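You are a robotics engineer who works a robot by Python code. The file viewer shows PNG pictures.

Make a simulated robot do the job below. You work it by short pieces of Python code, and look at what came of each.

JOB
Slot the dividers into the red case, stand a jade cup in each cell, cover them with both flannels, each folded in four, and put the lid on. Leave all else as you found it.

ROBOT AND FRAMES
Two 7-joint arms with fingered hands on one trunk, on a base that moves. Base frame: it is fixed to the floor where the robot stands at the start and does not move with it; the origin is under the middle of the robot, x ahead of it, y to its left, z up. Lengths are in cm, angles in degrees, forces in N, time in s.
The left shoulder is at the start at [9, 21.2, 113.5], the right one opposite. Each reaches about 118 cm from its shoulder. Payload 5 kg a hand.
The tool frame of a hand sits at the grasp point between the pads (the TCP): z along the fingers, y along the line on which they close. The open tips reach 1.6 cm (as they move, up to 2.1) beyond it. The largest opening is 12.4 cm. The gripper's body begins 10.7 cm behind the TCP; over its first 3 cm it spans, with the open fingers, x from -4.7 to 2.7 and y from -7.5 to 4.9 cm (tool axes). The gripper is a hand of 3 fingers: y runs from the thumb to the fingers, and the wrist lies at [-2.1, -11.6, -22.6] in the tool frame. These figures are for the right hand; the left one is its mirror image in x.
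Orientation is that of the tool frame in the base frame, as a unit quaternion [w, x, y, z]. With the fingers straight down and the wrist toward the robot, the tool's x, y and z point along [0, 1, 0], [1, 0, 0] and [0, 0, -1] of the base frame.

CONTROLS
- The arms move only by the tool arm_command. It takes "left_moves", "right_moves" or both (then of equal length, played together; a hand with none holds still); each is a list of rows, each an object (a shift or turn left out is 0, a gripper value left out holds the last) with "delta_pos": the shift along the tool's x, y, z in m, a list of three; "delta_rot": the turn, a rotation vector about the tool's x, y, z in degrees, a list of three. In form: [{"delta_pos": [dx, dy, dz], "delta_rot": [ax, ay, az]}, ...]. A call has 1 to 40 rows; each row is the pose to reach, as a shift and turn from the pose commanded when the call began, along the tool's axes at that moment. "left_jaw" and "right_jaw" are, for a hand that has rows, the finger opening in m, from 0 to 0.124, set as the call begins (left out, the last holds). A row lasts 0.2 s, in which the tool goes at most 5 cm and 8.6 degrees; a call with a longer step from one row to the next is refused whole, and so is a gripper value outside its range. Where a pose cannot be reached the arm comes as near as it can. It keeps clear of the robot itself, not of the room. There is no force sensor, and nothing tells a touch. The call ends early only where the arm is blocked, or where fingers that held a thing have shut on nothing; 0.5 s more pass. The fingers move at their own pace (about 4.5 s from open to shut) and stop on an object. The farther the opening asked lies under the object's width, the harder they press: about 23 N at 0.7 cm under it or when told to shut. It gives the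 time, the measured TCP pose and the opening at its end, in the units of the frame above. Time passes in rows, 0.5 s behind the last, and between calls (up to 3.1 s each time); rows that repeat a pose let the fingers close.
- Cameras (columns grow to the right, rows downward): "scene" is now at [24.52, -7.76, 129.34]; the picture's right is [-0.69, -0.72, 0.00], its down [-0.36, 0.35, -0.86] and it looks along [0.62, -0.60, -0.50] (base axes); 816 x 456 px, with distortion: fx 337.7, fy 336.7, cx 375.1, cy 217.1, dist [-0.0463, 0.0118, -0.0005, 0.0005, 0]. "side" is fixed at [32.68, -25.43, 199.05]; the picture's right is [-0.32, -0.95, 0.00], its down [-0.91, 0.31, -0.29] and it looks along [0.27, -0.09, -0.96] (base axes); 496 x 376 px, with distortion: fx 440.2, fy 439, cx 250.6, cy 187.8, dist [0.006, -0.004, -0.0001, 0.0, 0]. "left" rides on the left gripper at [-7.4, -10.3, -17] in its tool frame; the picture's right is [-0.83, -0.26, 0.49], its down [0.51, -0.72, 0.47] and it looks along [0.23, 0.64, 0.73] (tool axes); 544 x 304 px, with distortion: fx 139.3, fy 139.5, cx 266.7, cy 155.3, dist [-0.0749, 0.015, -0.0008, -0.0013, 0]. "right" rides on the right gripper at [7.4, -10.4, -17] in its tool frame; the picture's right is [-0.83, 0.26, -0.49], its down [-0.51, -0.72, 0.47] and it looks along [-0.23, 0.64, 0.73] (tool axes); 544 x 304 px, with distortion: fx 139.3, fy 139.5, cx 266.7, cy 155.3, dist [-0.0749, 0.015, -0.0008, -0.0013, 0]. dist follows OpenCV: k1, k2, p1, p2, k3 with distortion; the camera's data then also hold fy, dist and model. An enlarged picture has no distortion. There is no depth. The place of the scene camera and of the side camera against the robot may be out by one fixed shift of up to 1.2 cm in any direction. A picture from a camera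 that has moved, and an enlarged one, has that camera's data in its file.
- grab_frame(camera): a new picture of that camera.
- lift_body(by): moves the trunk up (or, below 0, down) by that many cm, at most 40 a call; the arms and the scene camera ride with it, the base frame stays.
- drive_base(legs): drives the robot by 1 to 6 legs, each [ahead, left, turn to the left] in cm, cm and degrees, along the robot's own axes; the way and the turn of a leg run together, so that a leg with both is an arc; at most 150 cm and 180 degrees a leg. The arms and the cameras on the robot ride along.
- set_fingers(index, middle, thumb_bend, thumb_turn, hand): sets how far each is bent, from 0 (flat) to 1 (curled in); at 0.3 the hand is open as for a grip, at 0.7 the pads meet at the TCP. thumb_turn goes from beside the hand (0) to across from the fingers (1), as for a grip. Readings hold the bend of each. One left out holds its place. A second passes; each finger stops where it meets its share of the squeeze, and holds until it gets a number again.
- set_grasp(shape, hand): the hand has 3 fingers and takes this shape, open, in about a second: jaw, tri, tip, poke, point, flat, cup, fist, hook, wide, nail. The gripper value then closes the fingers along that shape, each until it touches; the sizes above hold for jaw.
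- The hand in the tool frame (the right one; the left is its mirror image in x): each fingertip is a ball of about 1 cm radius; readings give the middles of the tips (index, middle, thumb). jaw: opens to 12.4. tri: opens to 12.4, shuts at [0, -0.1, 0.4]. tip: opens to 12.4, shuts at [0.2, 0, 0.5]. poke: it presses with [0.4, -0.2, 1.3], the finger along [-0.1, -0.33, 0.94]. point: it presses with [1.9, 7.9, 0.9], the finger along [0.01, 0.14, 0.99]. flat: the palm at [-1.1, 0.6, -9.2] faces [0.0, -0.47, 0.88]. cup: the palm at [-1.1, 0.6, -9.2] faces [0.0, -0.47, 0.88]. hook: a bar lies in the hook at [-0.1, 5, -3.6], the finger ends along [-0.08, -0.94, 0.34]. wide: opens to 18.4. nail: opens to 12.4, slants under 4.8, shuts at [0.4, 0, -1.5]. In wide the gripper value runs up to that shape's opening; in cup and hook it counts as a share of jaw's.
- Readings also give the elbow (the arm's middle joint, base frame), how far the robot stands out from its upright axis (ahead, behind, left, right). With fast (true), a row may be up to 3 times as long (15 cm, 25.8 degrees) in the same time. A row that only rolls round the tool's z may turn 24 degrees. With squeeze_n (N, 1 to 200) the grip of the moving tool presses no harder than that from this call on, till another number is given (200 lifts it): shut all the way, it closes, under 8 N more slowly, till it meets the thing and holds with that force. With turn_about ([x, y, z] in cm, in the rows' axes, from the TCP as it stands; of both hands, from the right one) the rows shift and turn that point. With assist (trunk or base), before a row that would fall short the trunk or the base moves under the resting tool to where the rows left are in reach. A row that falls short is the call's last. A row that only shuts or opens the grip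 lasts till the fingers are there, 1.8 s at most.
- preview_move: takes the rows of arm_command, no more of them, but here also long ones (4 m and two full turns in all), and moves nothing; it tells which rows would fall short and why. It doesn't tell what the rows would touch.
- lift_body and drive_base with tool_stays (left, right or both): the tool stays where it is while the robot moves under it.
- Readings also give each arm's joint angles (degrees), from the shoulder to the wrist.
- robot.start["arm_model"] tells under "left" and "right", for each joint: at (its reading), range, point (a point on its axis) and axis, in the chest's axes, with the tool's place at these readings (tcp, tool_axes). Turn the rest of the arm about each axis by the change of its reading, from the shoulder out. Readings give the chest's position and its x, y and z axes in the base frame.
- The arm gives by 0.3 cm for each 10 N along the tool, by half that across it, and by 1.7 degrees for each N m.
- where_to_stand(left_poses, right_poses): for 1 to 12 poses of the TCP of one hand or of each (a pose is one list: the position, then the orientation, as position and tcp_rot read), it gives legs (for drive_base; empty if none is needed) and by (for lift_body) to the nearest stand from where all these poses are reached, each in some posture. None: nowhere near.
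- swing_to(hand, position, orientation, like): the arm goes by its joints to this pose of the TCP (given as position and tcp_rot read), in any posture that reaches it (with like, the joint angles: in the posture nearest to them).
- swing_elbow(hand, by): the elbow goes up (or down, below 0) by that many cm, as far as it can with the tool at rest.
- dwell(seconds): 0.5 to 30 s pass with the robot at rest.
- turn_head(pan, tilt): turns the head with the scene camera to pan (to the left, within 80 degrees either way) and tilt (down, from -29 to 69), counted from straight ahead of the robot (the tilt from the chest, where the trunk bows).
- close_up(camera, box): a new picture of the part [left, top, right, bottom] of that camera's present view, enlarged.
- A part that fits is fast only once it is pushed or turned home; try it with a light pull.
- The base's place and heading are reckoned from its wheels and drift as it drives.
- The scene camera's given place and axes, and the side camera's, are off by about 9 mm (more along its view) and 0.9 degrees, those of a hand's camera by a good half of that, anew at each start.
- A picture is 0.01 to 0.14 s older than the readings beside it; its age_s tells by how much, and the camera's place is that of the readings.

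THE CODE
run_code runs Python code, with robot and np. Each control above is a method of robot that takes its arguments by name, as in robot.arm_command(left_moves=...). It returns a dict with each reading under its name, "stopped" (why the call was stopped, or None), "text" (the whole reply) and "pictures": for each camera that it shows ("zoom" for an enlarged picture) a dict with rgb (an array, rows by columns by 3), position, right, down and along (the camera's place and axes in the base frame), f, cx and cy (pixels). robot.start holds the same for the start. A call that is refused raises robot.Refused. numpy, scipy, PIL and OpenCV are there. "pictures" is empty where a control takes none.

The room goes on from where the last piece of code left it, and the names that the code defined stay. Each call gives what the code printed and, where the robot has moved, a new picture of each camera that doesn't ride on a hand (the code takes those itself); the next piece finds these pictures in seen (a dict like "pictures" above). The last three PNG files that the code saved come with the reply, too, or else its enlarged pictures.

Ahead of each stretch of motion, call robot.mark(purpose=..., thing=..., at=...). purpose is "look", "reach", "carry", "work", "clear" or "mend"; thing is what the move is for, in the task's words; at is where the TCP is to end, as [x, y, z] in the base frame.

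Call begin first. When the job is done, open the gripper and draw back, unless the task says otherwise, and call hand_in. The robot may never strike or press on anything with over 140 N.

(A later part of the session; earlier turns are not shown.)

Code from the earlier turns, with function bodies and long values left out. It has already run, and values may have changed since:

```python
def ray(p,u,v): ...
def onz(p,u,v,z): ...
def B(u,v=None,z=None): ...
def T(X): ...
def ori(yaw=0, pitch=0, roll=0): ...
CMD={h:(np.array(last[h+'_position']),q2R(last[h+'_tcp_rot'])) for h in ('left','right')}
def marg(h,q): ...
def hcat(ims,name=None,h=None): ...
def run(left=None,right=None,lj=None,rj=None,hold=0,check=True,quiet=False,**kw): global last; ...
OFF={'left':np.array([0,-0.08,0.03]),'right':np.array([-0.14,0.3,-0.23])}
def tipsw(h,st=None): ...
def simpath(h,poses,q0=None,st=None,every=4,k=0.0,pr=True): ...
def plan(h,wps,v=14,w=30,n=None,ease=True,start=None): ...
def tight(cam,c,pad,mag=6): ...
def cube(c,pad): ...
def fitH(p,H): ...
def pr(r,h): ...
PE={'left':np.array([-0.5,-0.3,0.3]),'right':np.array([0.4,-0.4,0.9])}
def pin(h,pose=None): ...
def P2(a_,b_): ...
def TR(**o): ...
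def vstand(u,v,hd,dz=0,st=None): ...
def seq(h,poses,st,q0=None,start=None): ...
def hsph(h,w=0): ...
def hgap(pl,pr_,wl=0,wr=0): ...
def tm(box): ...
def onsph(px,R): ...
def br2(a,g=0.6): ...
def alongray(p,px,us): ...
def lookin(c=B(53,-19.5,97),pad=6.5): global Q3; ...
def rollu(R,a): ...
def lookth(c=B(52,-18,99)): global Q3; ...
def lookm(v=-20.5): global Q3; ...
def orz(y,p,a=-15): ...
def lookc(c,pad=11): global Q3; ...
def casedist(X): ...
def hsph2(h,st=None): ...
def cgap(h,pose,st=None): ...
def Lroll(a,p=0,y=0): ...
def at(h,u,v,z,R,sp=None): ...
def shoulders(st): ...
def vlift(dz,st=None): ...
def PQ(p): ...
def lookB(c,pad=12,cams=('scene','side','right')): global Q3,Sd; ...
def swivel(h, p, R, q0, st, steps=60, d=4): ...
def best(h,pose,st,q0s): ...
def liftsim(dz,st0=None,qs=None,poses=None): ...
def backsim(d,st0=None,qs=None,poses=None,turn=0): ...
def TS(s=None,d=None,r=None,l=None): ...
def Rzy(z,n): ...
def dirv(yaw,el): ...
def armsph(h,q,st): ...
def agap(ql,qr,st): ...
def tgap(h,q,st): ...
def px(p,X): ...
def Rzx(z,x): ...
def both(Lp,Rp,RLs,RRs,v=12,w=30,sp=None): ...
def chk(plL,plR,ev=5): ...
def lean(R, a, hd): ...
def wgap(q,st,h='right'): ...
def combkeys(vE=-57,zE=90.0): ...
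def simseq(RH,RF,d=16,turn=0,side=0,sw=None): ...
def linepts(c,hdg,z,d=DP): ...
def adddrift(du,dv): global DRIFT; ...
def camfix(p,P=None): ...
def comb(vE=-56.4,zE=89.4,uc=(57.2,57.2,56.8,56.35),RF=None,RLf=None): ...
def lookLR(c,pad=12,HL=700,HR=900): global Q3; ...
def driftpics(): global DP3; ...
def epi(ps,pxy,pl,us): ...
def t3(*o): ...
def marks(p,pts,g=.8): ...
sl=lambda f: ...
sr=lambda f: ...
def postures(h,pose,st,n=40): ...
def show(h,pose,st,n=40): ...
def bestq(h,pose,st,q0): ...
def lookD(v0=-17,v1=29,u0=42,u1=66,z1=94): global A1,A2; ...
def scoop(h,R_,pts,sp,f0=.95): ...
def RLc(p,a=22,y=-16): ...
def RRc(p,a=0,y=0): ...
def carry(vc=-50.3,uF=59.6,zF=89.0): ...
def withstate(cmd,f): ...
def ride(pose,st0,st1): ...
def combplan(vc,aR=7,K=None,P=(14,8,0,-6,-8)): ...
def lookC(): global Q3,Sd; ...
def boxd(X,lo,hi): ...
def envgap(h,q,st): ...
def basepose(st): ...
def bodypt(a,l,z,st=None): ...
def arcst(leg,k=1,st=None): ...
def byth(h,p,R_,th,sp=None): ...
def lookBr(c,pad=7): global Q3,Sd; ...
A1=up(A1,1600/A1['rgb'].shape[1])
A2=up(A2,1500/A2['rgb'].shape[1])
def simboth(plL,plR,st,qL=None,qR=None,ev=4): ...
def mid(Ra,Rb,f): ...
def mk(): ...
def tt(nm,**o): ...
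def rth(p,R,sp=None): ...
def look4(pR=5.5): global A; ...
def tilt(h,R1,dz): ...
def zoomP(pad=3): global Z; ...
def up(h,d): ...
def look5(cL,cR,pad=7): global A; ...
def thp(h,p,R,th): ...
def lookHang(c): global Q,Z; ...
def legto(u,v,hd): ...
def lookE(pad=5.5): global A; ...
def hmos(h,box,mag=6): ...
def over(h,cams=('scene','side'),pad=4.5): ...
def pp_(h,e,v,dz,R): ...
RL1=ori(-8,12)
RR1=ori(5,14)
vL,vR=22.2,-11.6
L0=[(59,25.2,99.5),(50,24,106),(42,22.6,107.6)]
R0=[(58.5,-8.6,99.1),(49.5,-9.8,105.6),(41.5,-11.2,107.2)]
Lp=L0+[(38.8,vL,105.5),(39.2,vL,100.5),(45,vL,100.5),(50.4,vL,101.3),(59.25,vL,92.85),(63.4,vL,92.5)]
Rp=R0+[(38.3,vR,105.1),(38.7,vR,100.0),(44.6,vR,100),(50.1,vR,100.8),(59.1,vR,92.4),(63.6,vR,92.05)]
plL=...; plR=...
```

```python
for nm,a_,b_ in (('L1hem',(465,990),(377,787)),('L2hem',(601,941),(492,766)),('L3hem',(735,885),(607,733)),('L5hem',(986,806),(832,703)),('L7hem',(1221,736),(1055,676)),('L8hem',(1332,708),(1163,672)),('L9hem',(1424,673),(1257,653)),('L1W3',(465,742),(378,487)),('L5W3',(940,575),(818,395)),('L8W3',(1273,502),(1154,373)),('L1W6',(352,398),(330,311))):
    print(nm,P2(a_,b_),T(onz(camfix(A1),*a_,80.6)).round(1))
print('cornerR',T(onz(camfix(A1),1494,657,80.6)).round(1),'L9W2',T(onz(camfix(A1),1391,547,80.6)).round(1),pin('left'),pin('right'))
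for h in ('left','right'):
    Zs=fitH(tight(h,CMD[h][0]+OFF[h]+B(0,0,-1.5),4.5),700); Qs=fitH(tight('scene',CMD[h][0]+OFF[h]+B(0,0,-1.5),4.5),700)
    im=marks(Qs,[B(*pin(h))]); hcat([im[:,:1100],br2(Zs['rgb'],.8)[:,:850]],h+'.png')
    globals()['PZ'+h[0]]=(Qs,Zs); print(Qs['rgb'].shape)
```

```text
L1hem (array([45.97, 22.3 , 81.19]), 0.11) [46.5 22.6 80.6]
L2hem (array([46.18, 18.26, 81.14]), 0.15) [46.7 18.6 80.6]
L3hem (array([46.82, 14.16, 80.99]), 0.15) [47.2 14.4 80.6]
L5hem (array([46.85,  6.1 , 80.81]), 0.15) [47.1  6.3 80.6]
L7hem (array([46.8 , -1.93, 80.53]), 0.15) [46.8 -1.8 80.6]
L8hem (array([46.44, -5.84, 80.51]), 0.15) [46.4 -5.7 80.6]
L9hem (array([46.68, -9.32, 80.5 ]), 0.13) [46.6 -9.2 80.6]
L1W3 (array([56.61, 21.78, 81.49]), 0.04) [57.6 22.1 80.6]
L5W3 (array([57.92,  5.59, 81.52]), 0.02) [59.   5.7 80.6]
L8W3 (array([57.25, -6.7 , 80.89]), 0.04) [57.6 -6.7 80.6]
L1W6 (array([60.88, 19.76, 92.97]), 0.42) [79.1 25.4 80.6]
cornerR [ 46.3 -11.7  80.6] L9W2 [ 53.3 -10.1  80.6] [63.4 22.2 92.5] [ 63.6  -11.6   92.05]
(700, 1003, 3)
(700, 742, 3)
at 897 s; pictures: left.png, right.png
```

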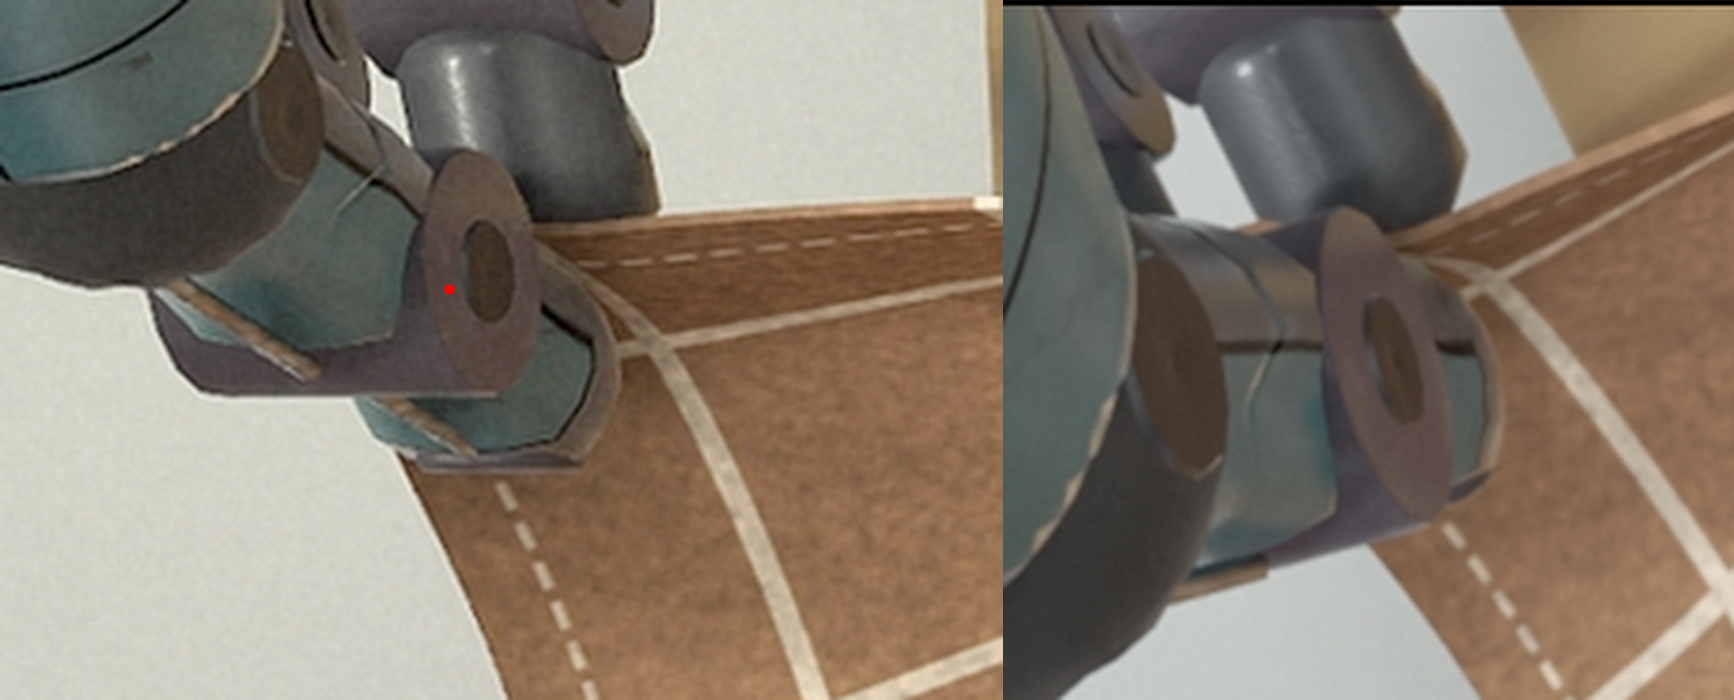

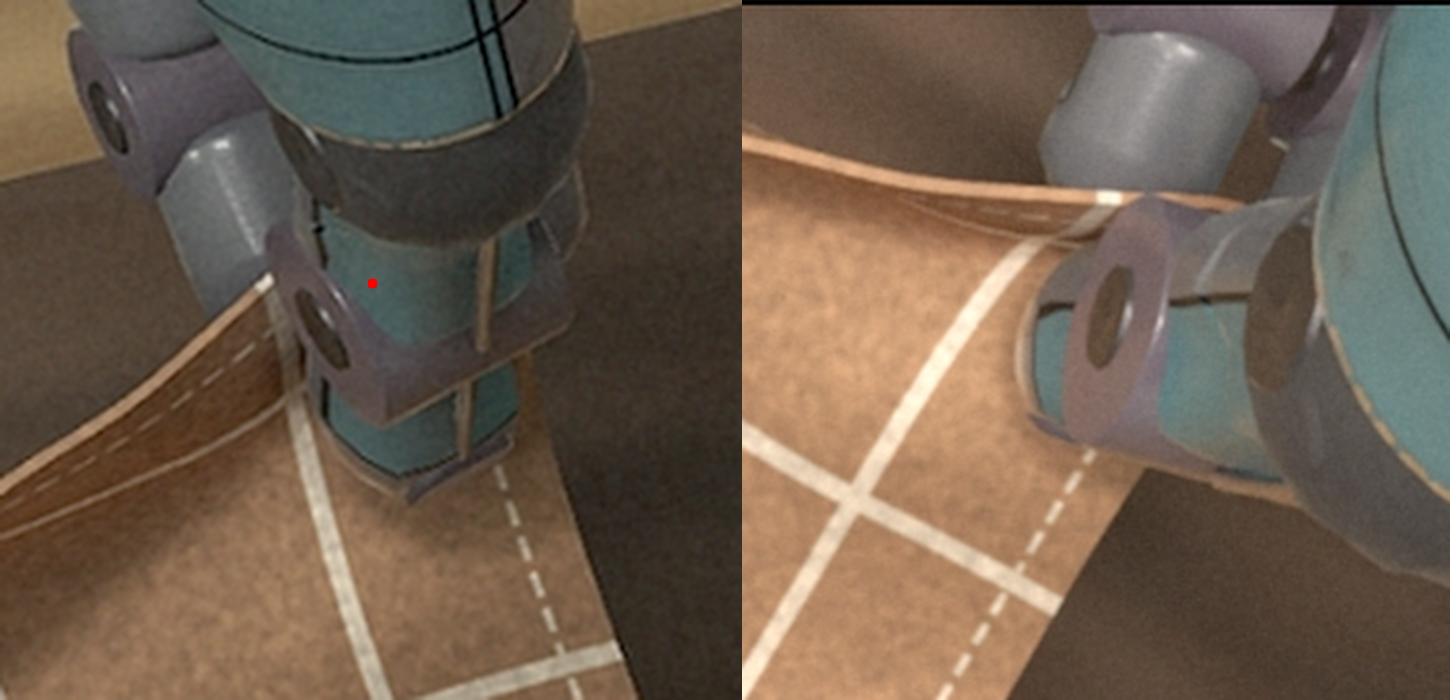

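```python
Lp=[(60.3,22.4,91.5),(56,22.6,90.3),(51.9,22.75,87.7),(48.9,22.85,84.8),(47.9,22.9,82.9)]
Rp=[(60.2,-11.4,91),(56.1,-11.15,89.9),(52.2,-10.95,87.4),(49.4,-10.8,84.6),(48.5,-10.7,82.9)]
RL2=ori(-8,30); RR2=ori(5,30); fr=[.15,.4,.7,.9,1]
plL,plR=both(Lp,Rp,[mid(CMD['left'][1],RL2,f) for f in fr],[mid(CMD['right'][1],RR2,f) for f in fr],sp=[7,7,7,6,4])
chk(plL,plR,10)
robot.mark(purpose='work',thing='brown flannel, first fold',at=[float(x) for x in plR[-1][0].round(1)])
run(left=plL,right=plR,hold=1)
lookD(z1=85)
```

```text
9 [53. 21. 89.] [ 59  54 -46 113  13 -57  58] m 31 e 0.0 elb [  6.  60. 102.] wr [ 34.  26. 105.]
   18 [48. 21. 83.] [ 46  55 -44 117  -7 -51  70] m 27 e 0.0 elb [-0. 61. 99.] wr [27. 27. 97.]
   9 [ 54. -13.  89.] [ 58  25 -36 103  12 -59  31] m 41 e 0.0 elb [ -2. -38.  90.] wr [ 34. -17. 105.]
   18 [ 49. -13.  84.] [ 47  26 -35 108   1 -49  36] m 36 e 0.0 elb [ -9. -38.  86.] wr [ 28. -17.  97.]
n 19 dist [33.8, 33.8, 33.8, 33.8, 33.7, 33.7, 33.7, 33.6, 33.6, 33.6]
agap (17.5, (8, 8)) tab 0.4 0.1 case (21.6, 15, 47.0)
every row is in reach
left fingertips at the last pose, as now bent (base frame): [[51.8, 10.0, 83.4], [52.1, 12.4, 83.5], [50.9, 11.1, 82.2]]
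right fingertips at the last pose, as now bent (base frame): [[45.8, -21.7, 83.8], [45.0, -24.0, 83.8], [44.5, -22.3,
t 901.2 None
left T [48.38 21.47 83.13] err [ 0.13  0.01 -0.06] 0.2 open 0.33 q [ 47  55 -45 117  -7 -51  70] elb [ 0. 61. 99.]
  tips [[-0.91, 0.22, -0.11], [1.48, -0.01, -0.41], [-0.15, -1.25, 0.42]] [0.73, 0.74, 0.7, 1.0]
right T [ 48.98 -12.64  83.49] err [ 0.01 -0.06 -0.03] 0.1 open 0.43 q [ 47  26 -35 108   1 -49  35] elb [ -9. -38.  86.]
  tips [[0.94, 0.36, -0.05], [-1.53, -0.01, -0.43], [0.16, -1.31, 0.4]] [0.73, 0.74, 0.7, 1.0]
at 901 s; pictures: scene, side, a.png, b.png
```

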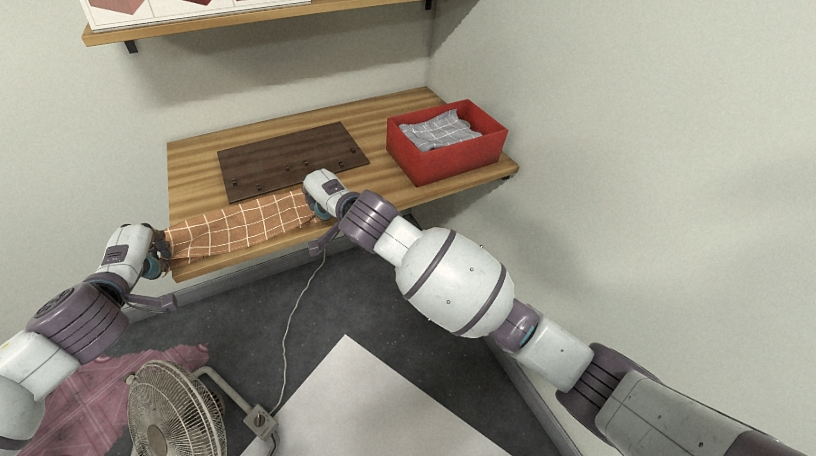

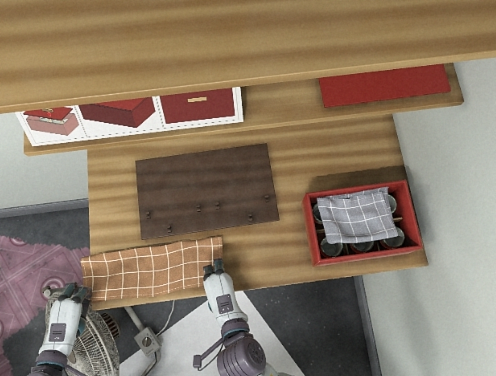

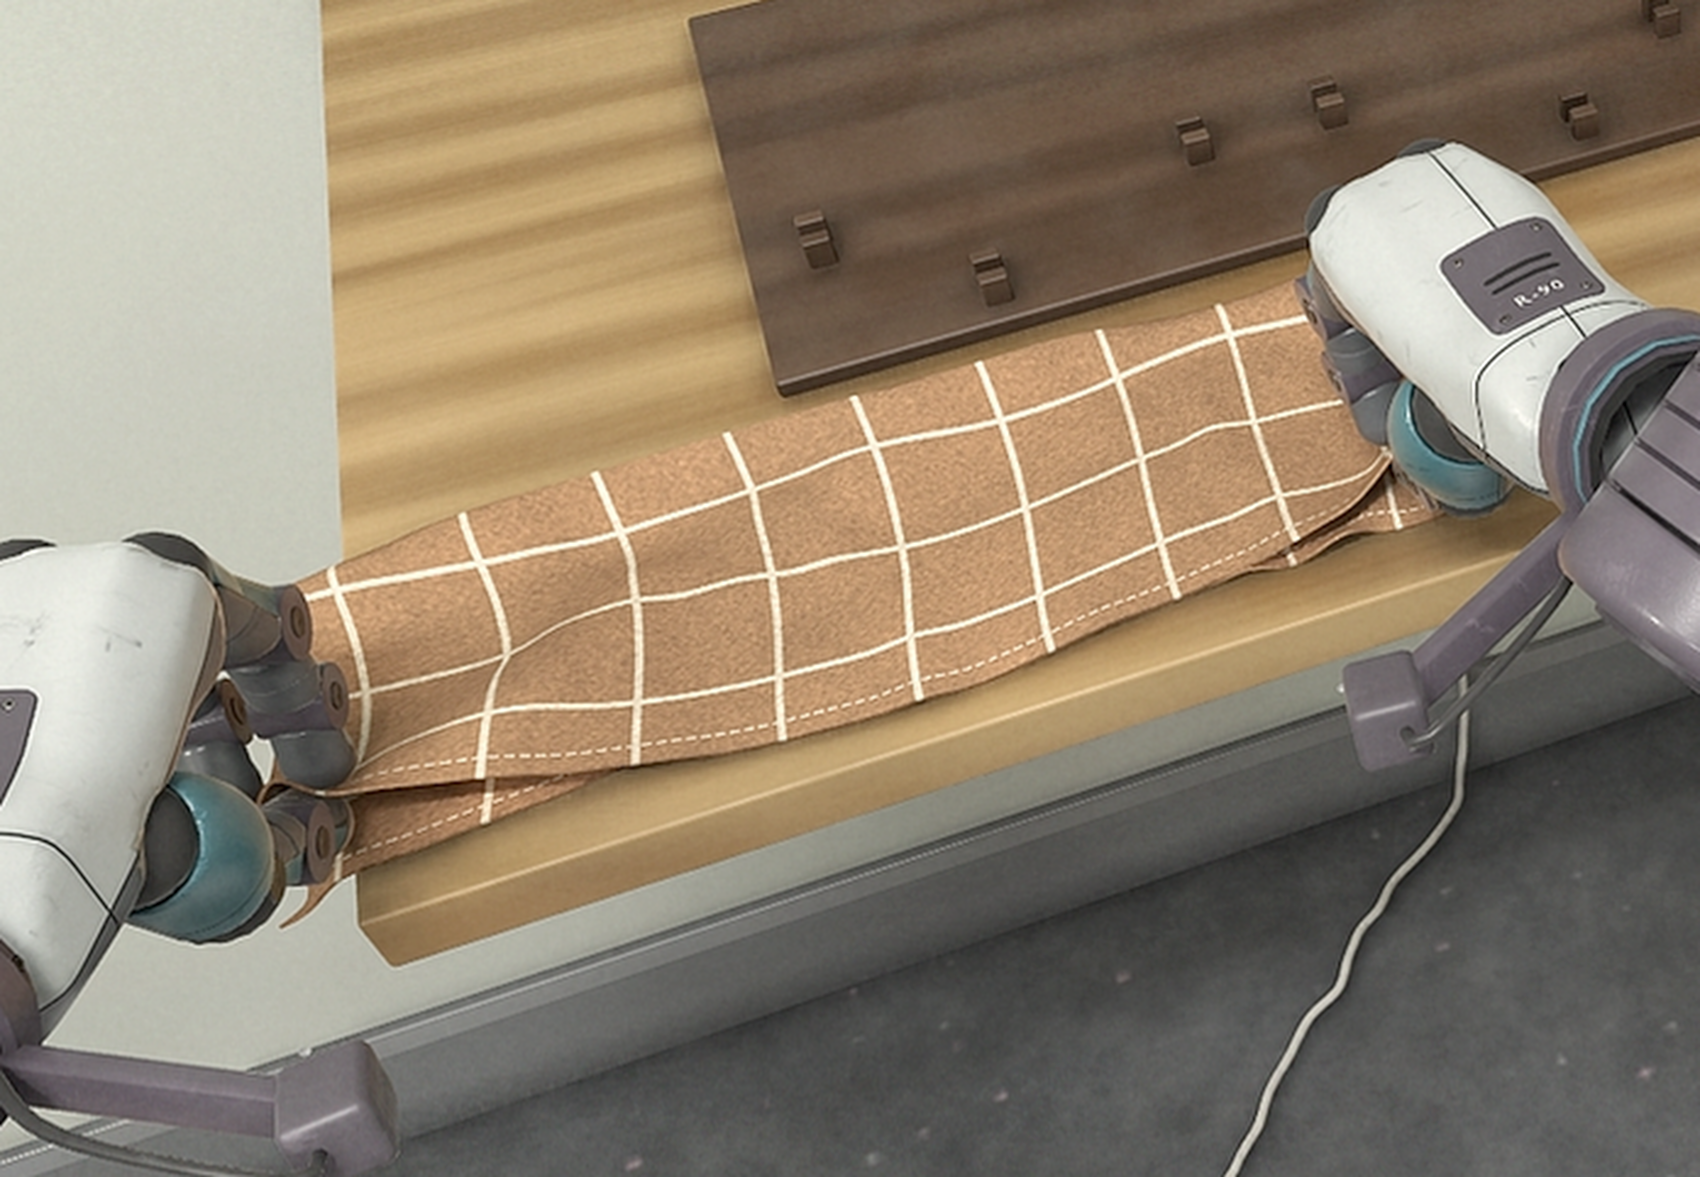

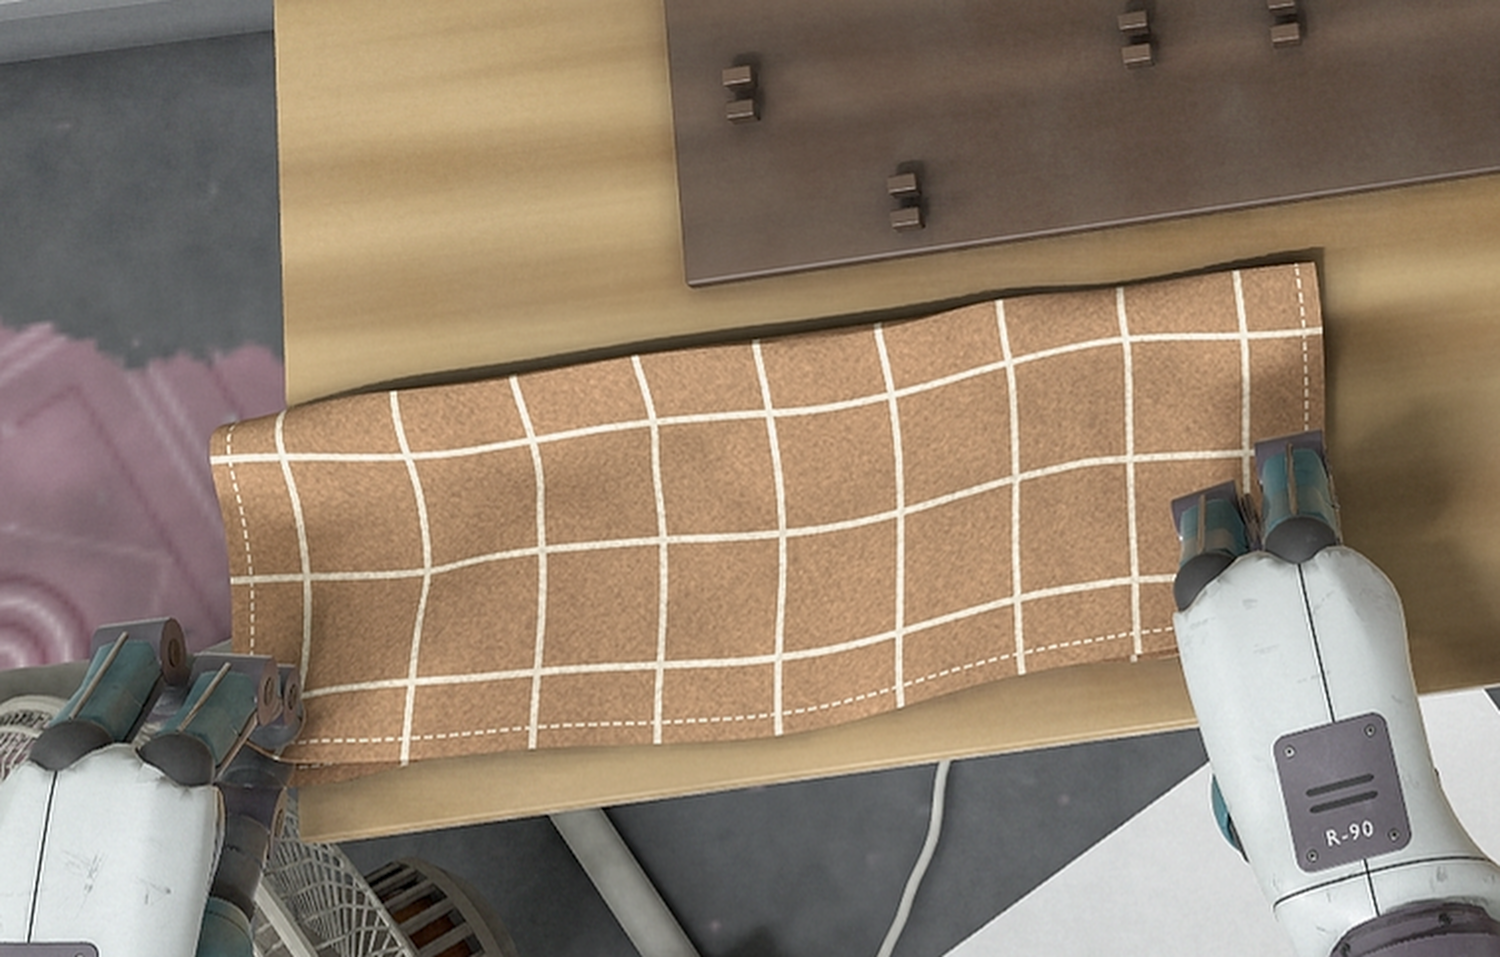

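```python
robot.mark(purpose='clear',thing='brown flannel',at=[float(x) for x in at('right',37.5,-11,82.5,ori(12,50))[0].round(1)])
r=robot.set_fingers(index=.58,middle=.58,hand='right'); last=r; pr(r,'right')
RCR=ori(12,50)
pw=plan('right',[at('right',48.3,-15.2,83.1,RR2,6),at('right',44,-18.5,86.5,ori(8,38)),at('right',38.5,-14.5,85,ori(11,47)),at('right',37.5,-11,82.5,RCR)],v=10)
p0=plan('left',[at('left',48.0,22.9,82.4,RL2)],v=2,n=5)
run(left=[CMD['left']]*5+p0,right=pw)
r=robot.set_fingers(index=.58,middle=.58,hand='left'); last=r; pr(r,'left')
RC=ori(-85,52)
pa=plan('left',[(CMD['left'][0]+B(0,4.2,0),RL2)],v=7)
p1=plan('left',[at('left',50.5,31,82.3,mid(RL2,RC,.5)),at('left',52.3,28.6,81.3,RC)],v=12,w=36,start=pa[-1])
o=simpath('left',pa+p1,every=6)
run(left=pa,quiet=True)
robot.mark(purpose='reach',thing='brown flannel, end of the strip',at=[float(x) for x in p1[-1][0].round(1)])
run(left=p1,right=[CMD['right']],lj=4.0,rj=4.4)
lookD(z1=85)
c=B(52,23.5,80.5); QL=fitH(tight('left',c,8),900); hcat([br2(QL['rgb'],.8)],'c.png')
```

```text
902.3 [ 48.99 -12.65  83.49] 1.98 [0.57, 0.58, 0.73, 1.0] [[0.76, 2.99, 0.51], [-1.52, 2.98, 0.45], [0.31, -0.39, 0.19]]
t 906.0 None
left T [48.49 21.46 82.7 ] err [0.13 0.01 0.01] 0.2 open 0.29 q [ 47  55 -45 116  -7 -51  70] elb [ 0. 61. 99.]
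  tips [[-0.9, 0.37, -0.07], [1.48, -0.01, -0.41], [-0.3, -1.21, 0.45]] [0.73, 0.74, 0.7, 1.0]
right T [ 37.86 -12.9   83.12] err [ 0.01 -0.01 -0.04] 0.4 open 1.98 q [ 23  27 -24 117 -14 -20  37] elb [-26. -37.  83.]
  tips [[0.76, 2.99, 0.51], [-1.52, 2.98, 0.45], [0.31, -0.39, 0.19]] [0.57, 0.57, 0.73, 1.0]
907.3 [48.5  21.46 82.68] 1.91 [0.57, 0.57, 0.74, 1.0] [[-0.78, 2.99, 0.51], [1.5, 2.98, 0.51], [-0.38, -0.45, 0.2]]
   5 [48. 26. 83.] [ 44  60 -43 115  -7 -44  73] m 29 e 0.0 elb [ -2.  64. 102.] wr [28. 31. 96.]
   11 [51. 30. 83.] [ 49  65 -46  93  -9  18  74] m 51 e 0.0 elb [ -1.  66. 107.] wr [37. 48. 92.]
   17 [52. 27. 82.] [ 68  48 -54  55 -20  75  71] m 40 e 0.0 elb [ 11.  56. 102.] wr [52. 52. 87.]
   18 [53. 27. 82.] [ 68  47 -54  53 -20  77  71] m 38 e 0.0 elb [ 11.  55. 102.] wr [52. 52. 86.]
t 911.7 None
left T [52.67 27.24 81.67] err [0.17 0.09 0.05] 0.2 open 3.77 q [ 69  47 -54  53 -20  77  71] elb [ 11.  55. 102.]
  tips [[-0.76, 2.92, 0.52], [1.5, 2.94, 0.46], [-0.13, -3.1, 0.27]] [0.57, 0.57, 0.57, 1.0]
right T [ 37.88 -12.91  83.11] err [ 0.03 -0.02 -0.05] 0.4 open 4.34 q [ 23  27 -24 118 -14 -20  37] elb [-26. -37.  83.]
  tips [[0.78, 3.18, 0.48], [-1.55, 3.05, 0.54], [0.01, -3.18, 0.24]] [0.56, 0.56, 0.56, 1.0]
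at 912 s; pictures: scene, side, a.png, b.png, c.png
```

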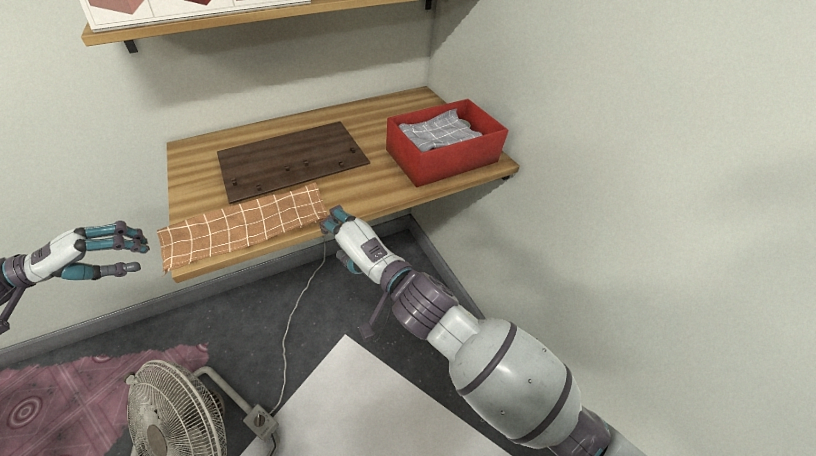

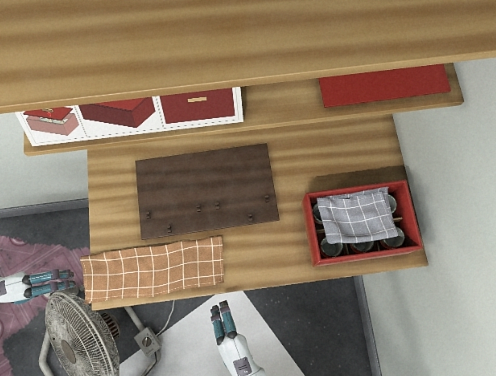

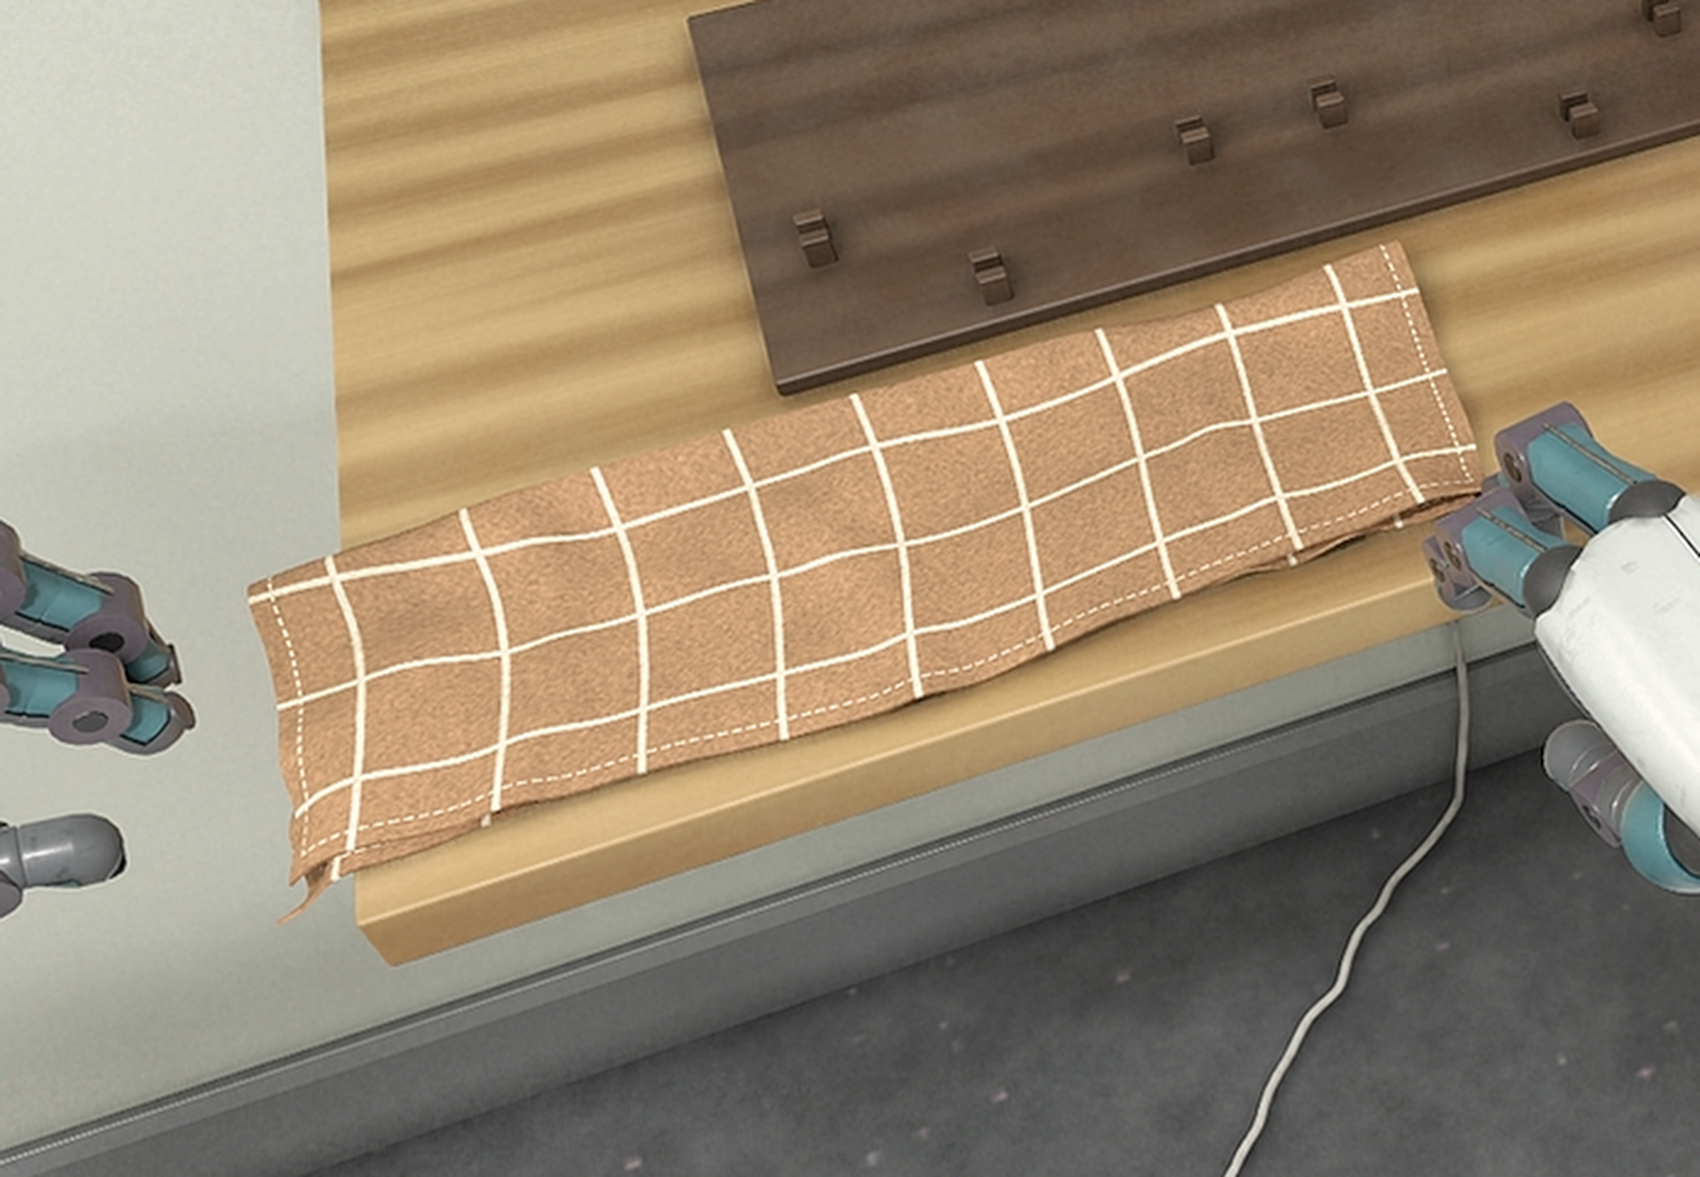

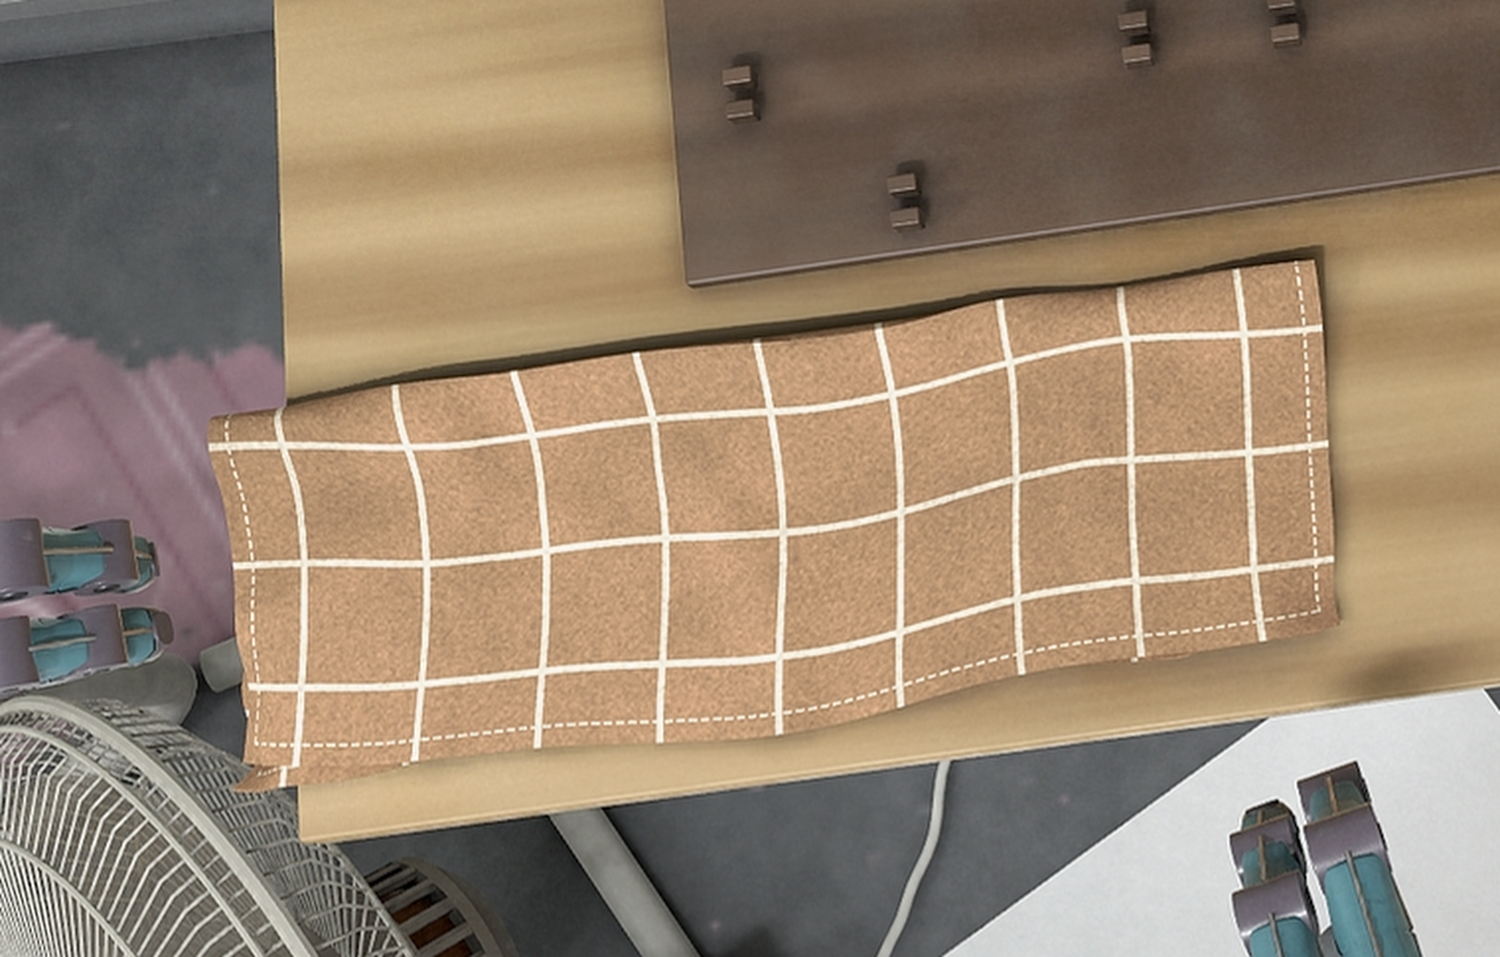

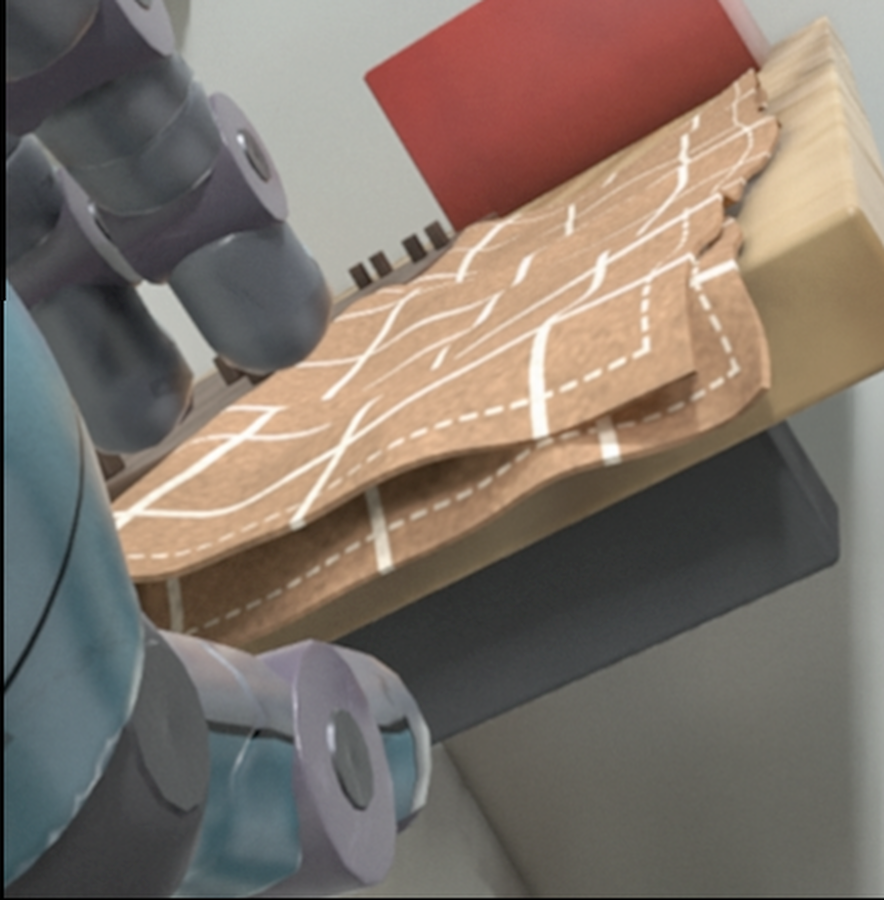

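```python
print('top W5 end',t3((A1,(279,708)),(A2,(233,566)),(QL,(297,525))),'top W6 end',t3((A1,(296,815)),(A2,(249,688)),(QL,(541,438))),'top W4',t3((A1,(250,602)),(A2,(209,447))))
def onu(p,x,y,u):
    o,w=ray(camfix(p),x,y); o,w=T(o),T(w); return (o+w*(u-o[0])/w[0]).round(1)
print('low W2 end',onu(QL,386,571,52.9),'low W1 end',onu(QL,614,462,48.8),'table corner',onu(QL,857,207,44.3))
for nm,a_,b_ in (('R near',(1482,490),(1341,622)),('R W6',(1475,447),(1334,559)),('R W5',(1446,372),(1328,443)),('R fold',(1398,241),(1314,261)),('L5 hem',(919,696),(779,735)),('L5 fold',(854,395),(756,340))): print(nm,P2(a_,b_))
for X in tipsw('left'): print(px(A2,X),px(A1,X))
```

```text
top W5 end (array([53.8, 24.1, 80.4]), [0.12, 0.38, 0.31]) top W6 end (array([49.8, 23.9, 79.9]), [0.14, 0.44, 0.33]) top W4 (array([57.3, 24.2, 81.9]), [0.01, 0.01])
low W2 end [52.9 25.  79.3] low W1 end [48.8 26.3 79.6] table corner [44.3 33.4 82. ]
R near (array([ 46.87, -12.63,  80.52]), 0.34)
R W6 (array([ 48.91, -12.86,  80.55]), 0.1)
R W5 (array([ 52.81, -13.13,  80.5 ]), 0.06)
R fold (array([ 58.9 , -13.47,  81.57]), 0.02)
L5 hem (array([45.48,  6.1 , 81.18]), 0.16)
L5 fold (array([58.56,  5.66, 82.05]), 0.0)
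[125. 614.] [142. 717.]
[116. 546.] [132. 663.]
[ 61. 631.] [ 74. 849.]
at 912 s; pictures: none, as the robot has not moved
```

```python
RC=ori(-86,72); th=np.array([-0.05,-3.07,0.26]); off=T(RC@(th-PE['left']))
pts=[(52.7,27.2,77.0),(52.7,23.7,76.9),(52.7,23.95,77.9),(52.7,24.3,78.7)]
pl=plan('left',[at('left',*(np.array(pts[0])-off),mid(CMD['left'][1],RC,.95),8)]+[at('left',*(np.array(p)-off),RC,s) for p,s in zip(pts[1:],(5,3,3))],w=25)
o=simpath('left',pl,every=6)
if min(marg('left',q) for q,_ in o)>5:
    r=run(left=pl); print(T(tipsw('left')).round(1))
    c=B(52.3,23.5,80.5); QL=fitH(tight('left',c,6),800); QS=fitH(tight('scene',c,7),800); hcat([br2(QS['rgb'],.8)[:,:1100],br2(QL['rgb'],.8)[:,:850]],'a.png')
    for _ in range(3): robot.grab_frame(camera='side')
    Sd=fitH(tight('side',c,7),800); hcat([br2(Sd['rgb'],.8)],'b.png')
```

```text
5 [53. 24. 80.] [ 69  34 -50  31 -11  95  64] m 20 e 0.0 elb [15. 45. 97.] wr [53. 49. 76.]
   11 [53. 22. 82.] [ 67  35 -49  38 -10  91  65] m 24 e 0.0 elb [14. 47. 97.] wr [53. 47. 78.]
   12 [53. 22. 82.] [ 67  36 -49  38 -10  91  65] m 24 e 0.0 elb [14. 47. 97.] wr [53. 47. 78.]
t 914.5 None
left T [53.08 22.15 81.63] err [ 0.09 -0.03 -0.03] 0.3 open 3.77 q [ 67  36 -48  38 -10  90  65] elb [14. 47. 97.]
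  tips [[-0.76, 2.92, 0.52], [1.5, 2.94, 0.46], [-0.13, -3.1, 0.27]] [0.57, 0.57, 0.57, 1.0]
[[52.2 22.1 84.3]
 [54.5 22.3 84.3]
 [52.7 24.3 78.6]]
at 915 s; pictures: scene, side, a.png, b.png
```

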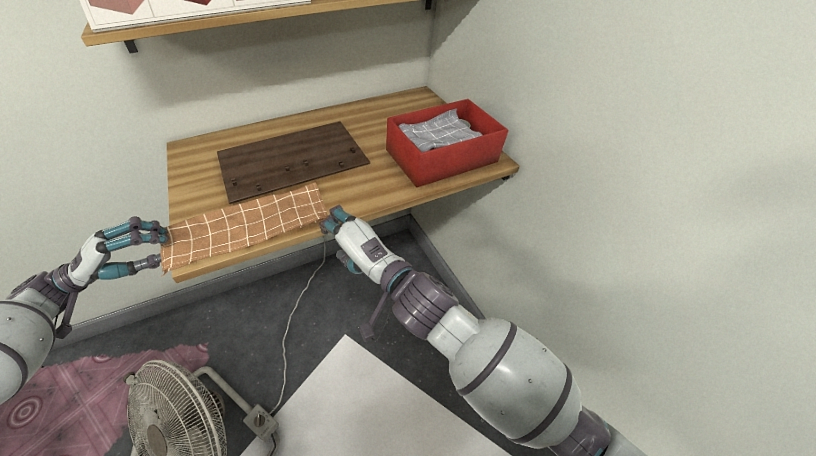

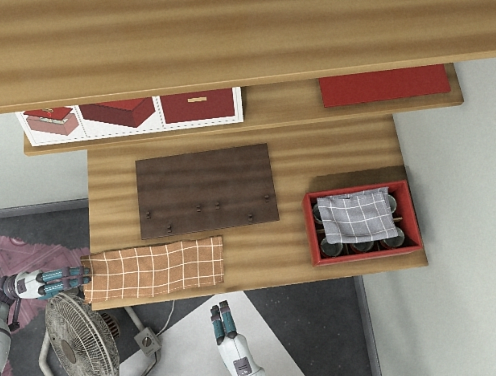

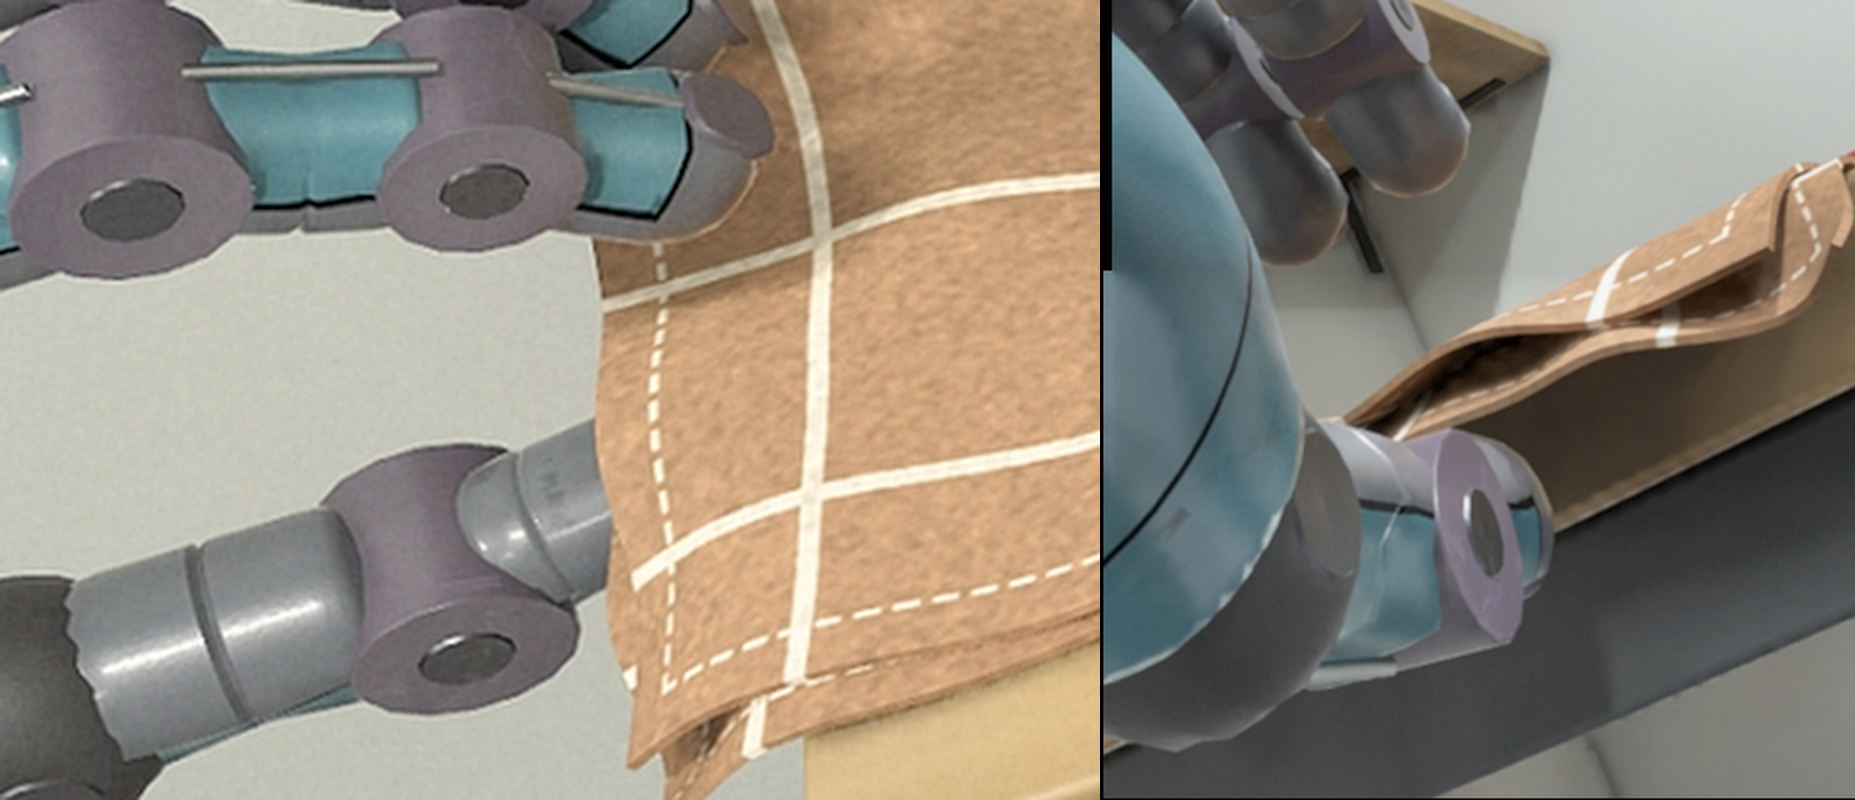

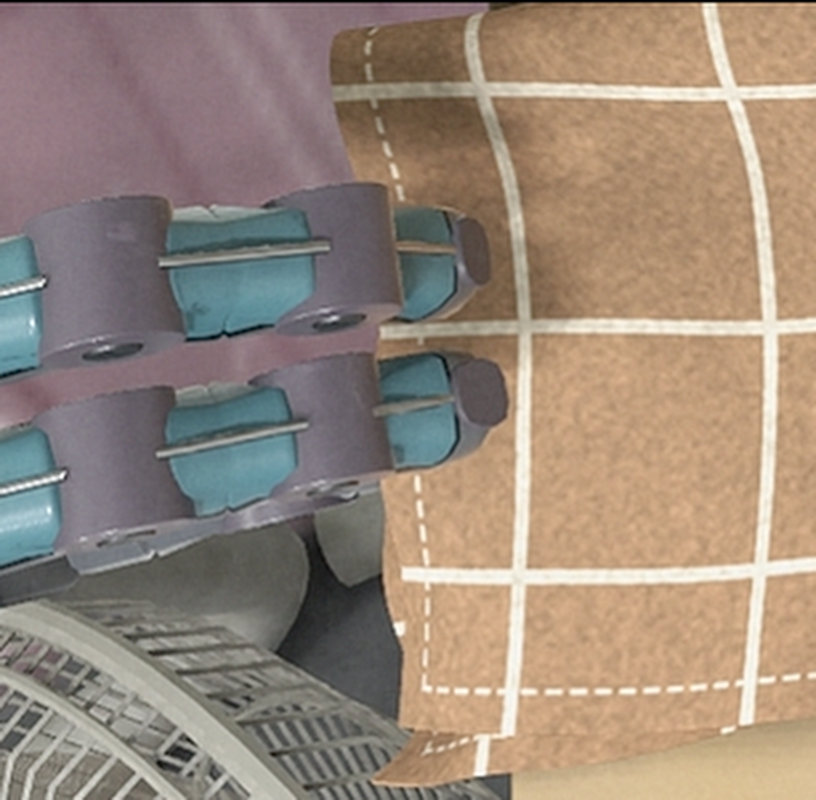

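```python
r=robot.set_fingers(index=.76,middle=.74,thumb_bend=.73,hand='left'); last=r; pr(r,'left')
t_=np.array(last['left_fingertips']); print(np.linalg.norm(t_[:2]-t_[2],axis=1),pin('left'))
c=B(52.3,23,81.5); QL=fitH(tight('left',c,5),800); QS=fitH(tight('scene',c,6),800); hcat([br2(QS['rgb'],.8)[:,:1100],br2(QL['rgb'],.8)[:,:850]],'a.png')
for _ in range(3): robot.grab_frame(camera='side')
Sd=fitH(tight('side',c,7),800); hcat([br2(Sd['rgb'],.8)],'b.png')
```

```text
915.9 [53.1  22.14 81.62] 0.56 [0.73, 0.73, 0.7, 1.0] [[-0.87, 0.57, -0.1], [1.47, 0.41, -0.32], [-0.06, -1.23, 0.39]]
[2.03 2.35] [52.81 23.51 81.35]
at 917 s; pictures: scene, side, a.png, b.png
```

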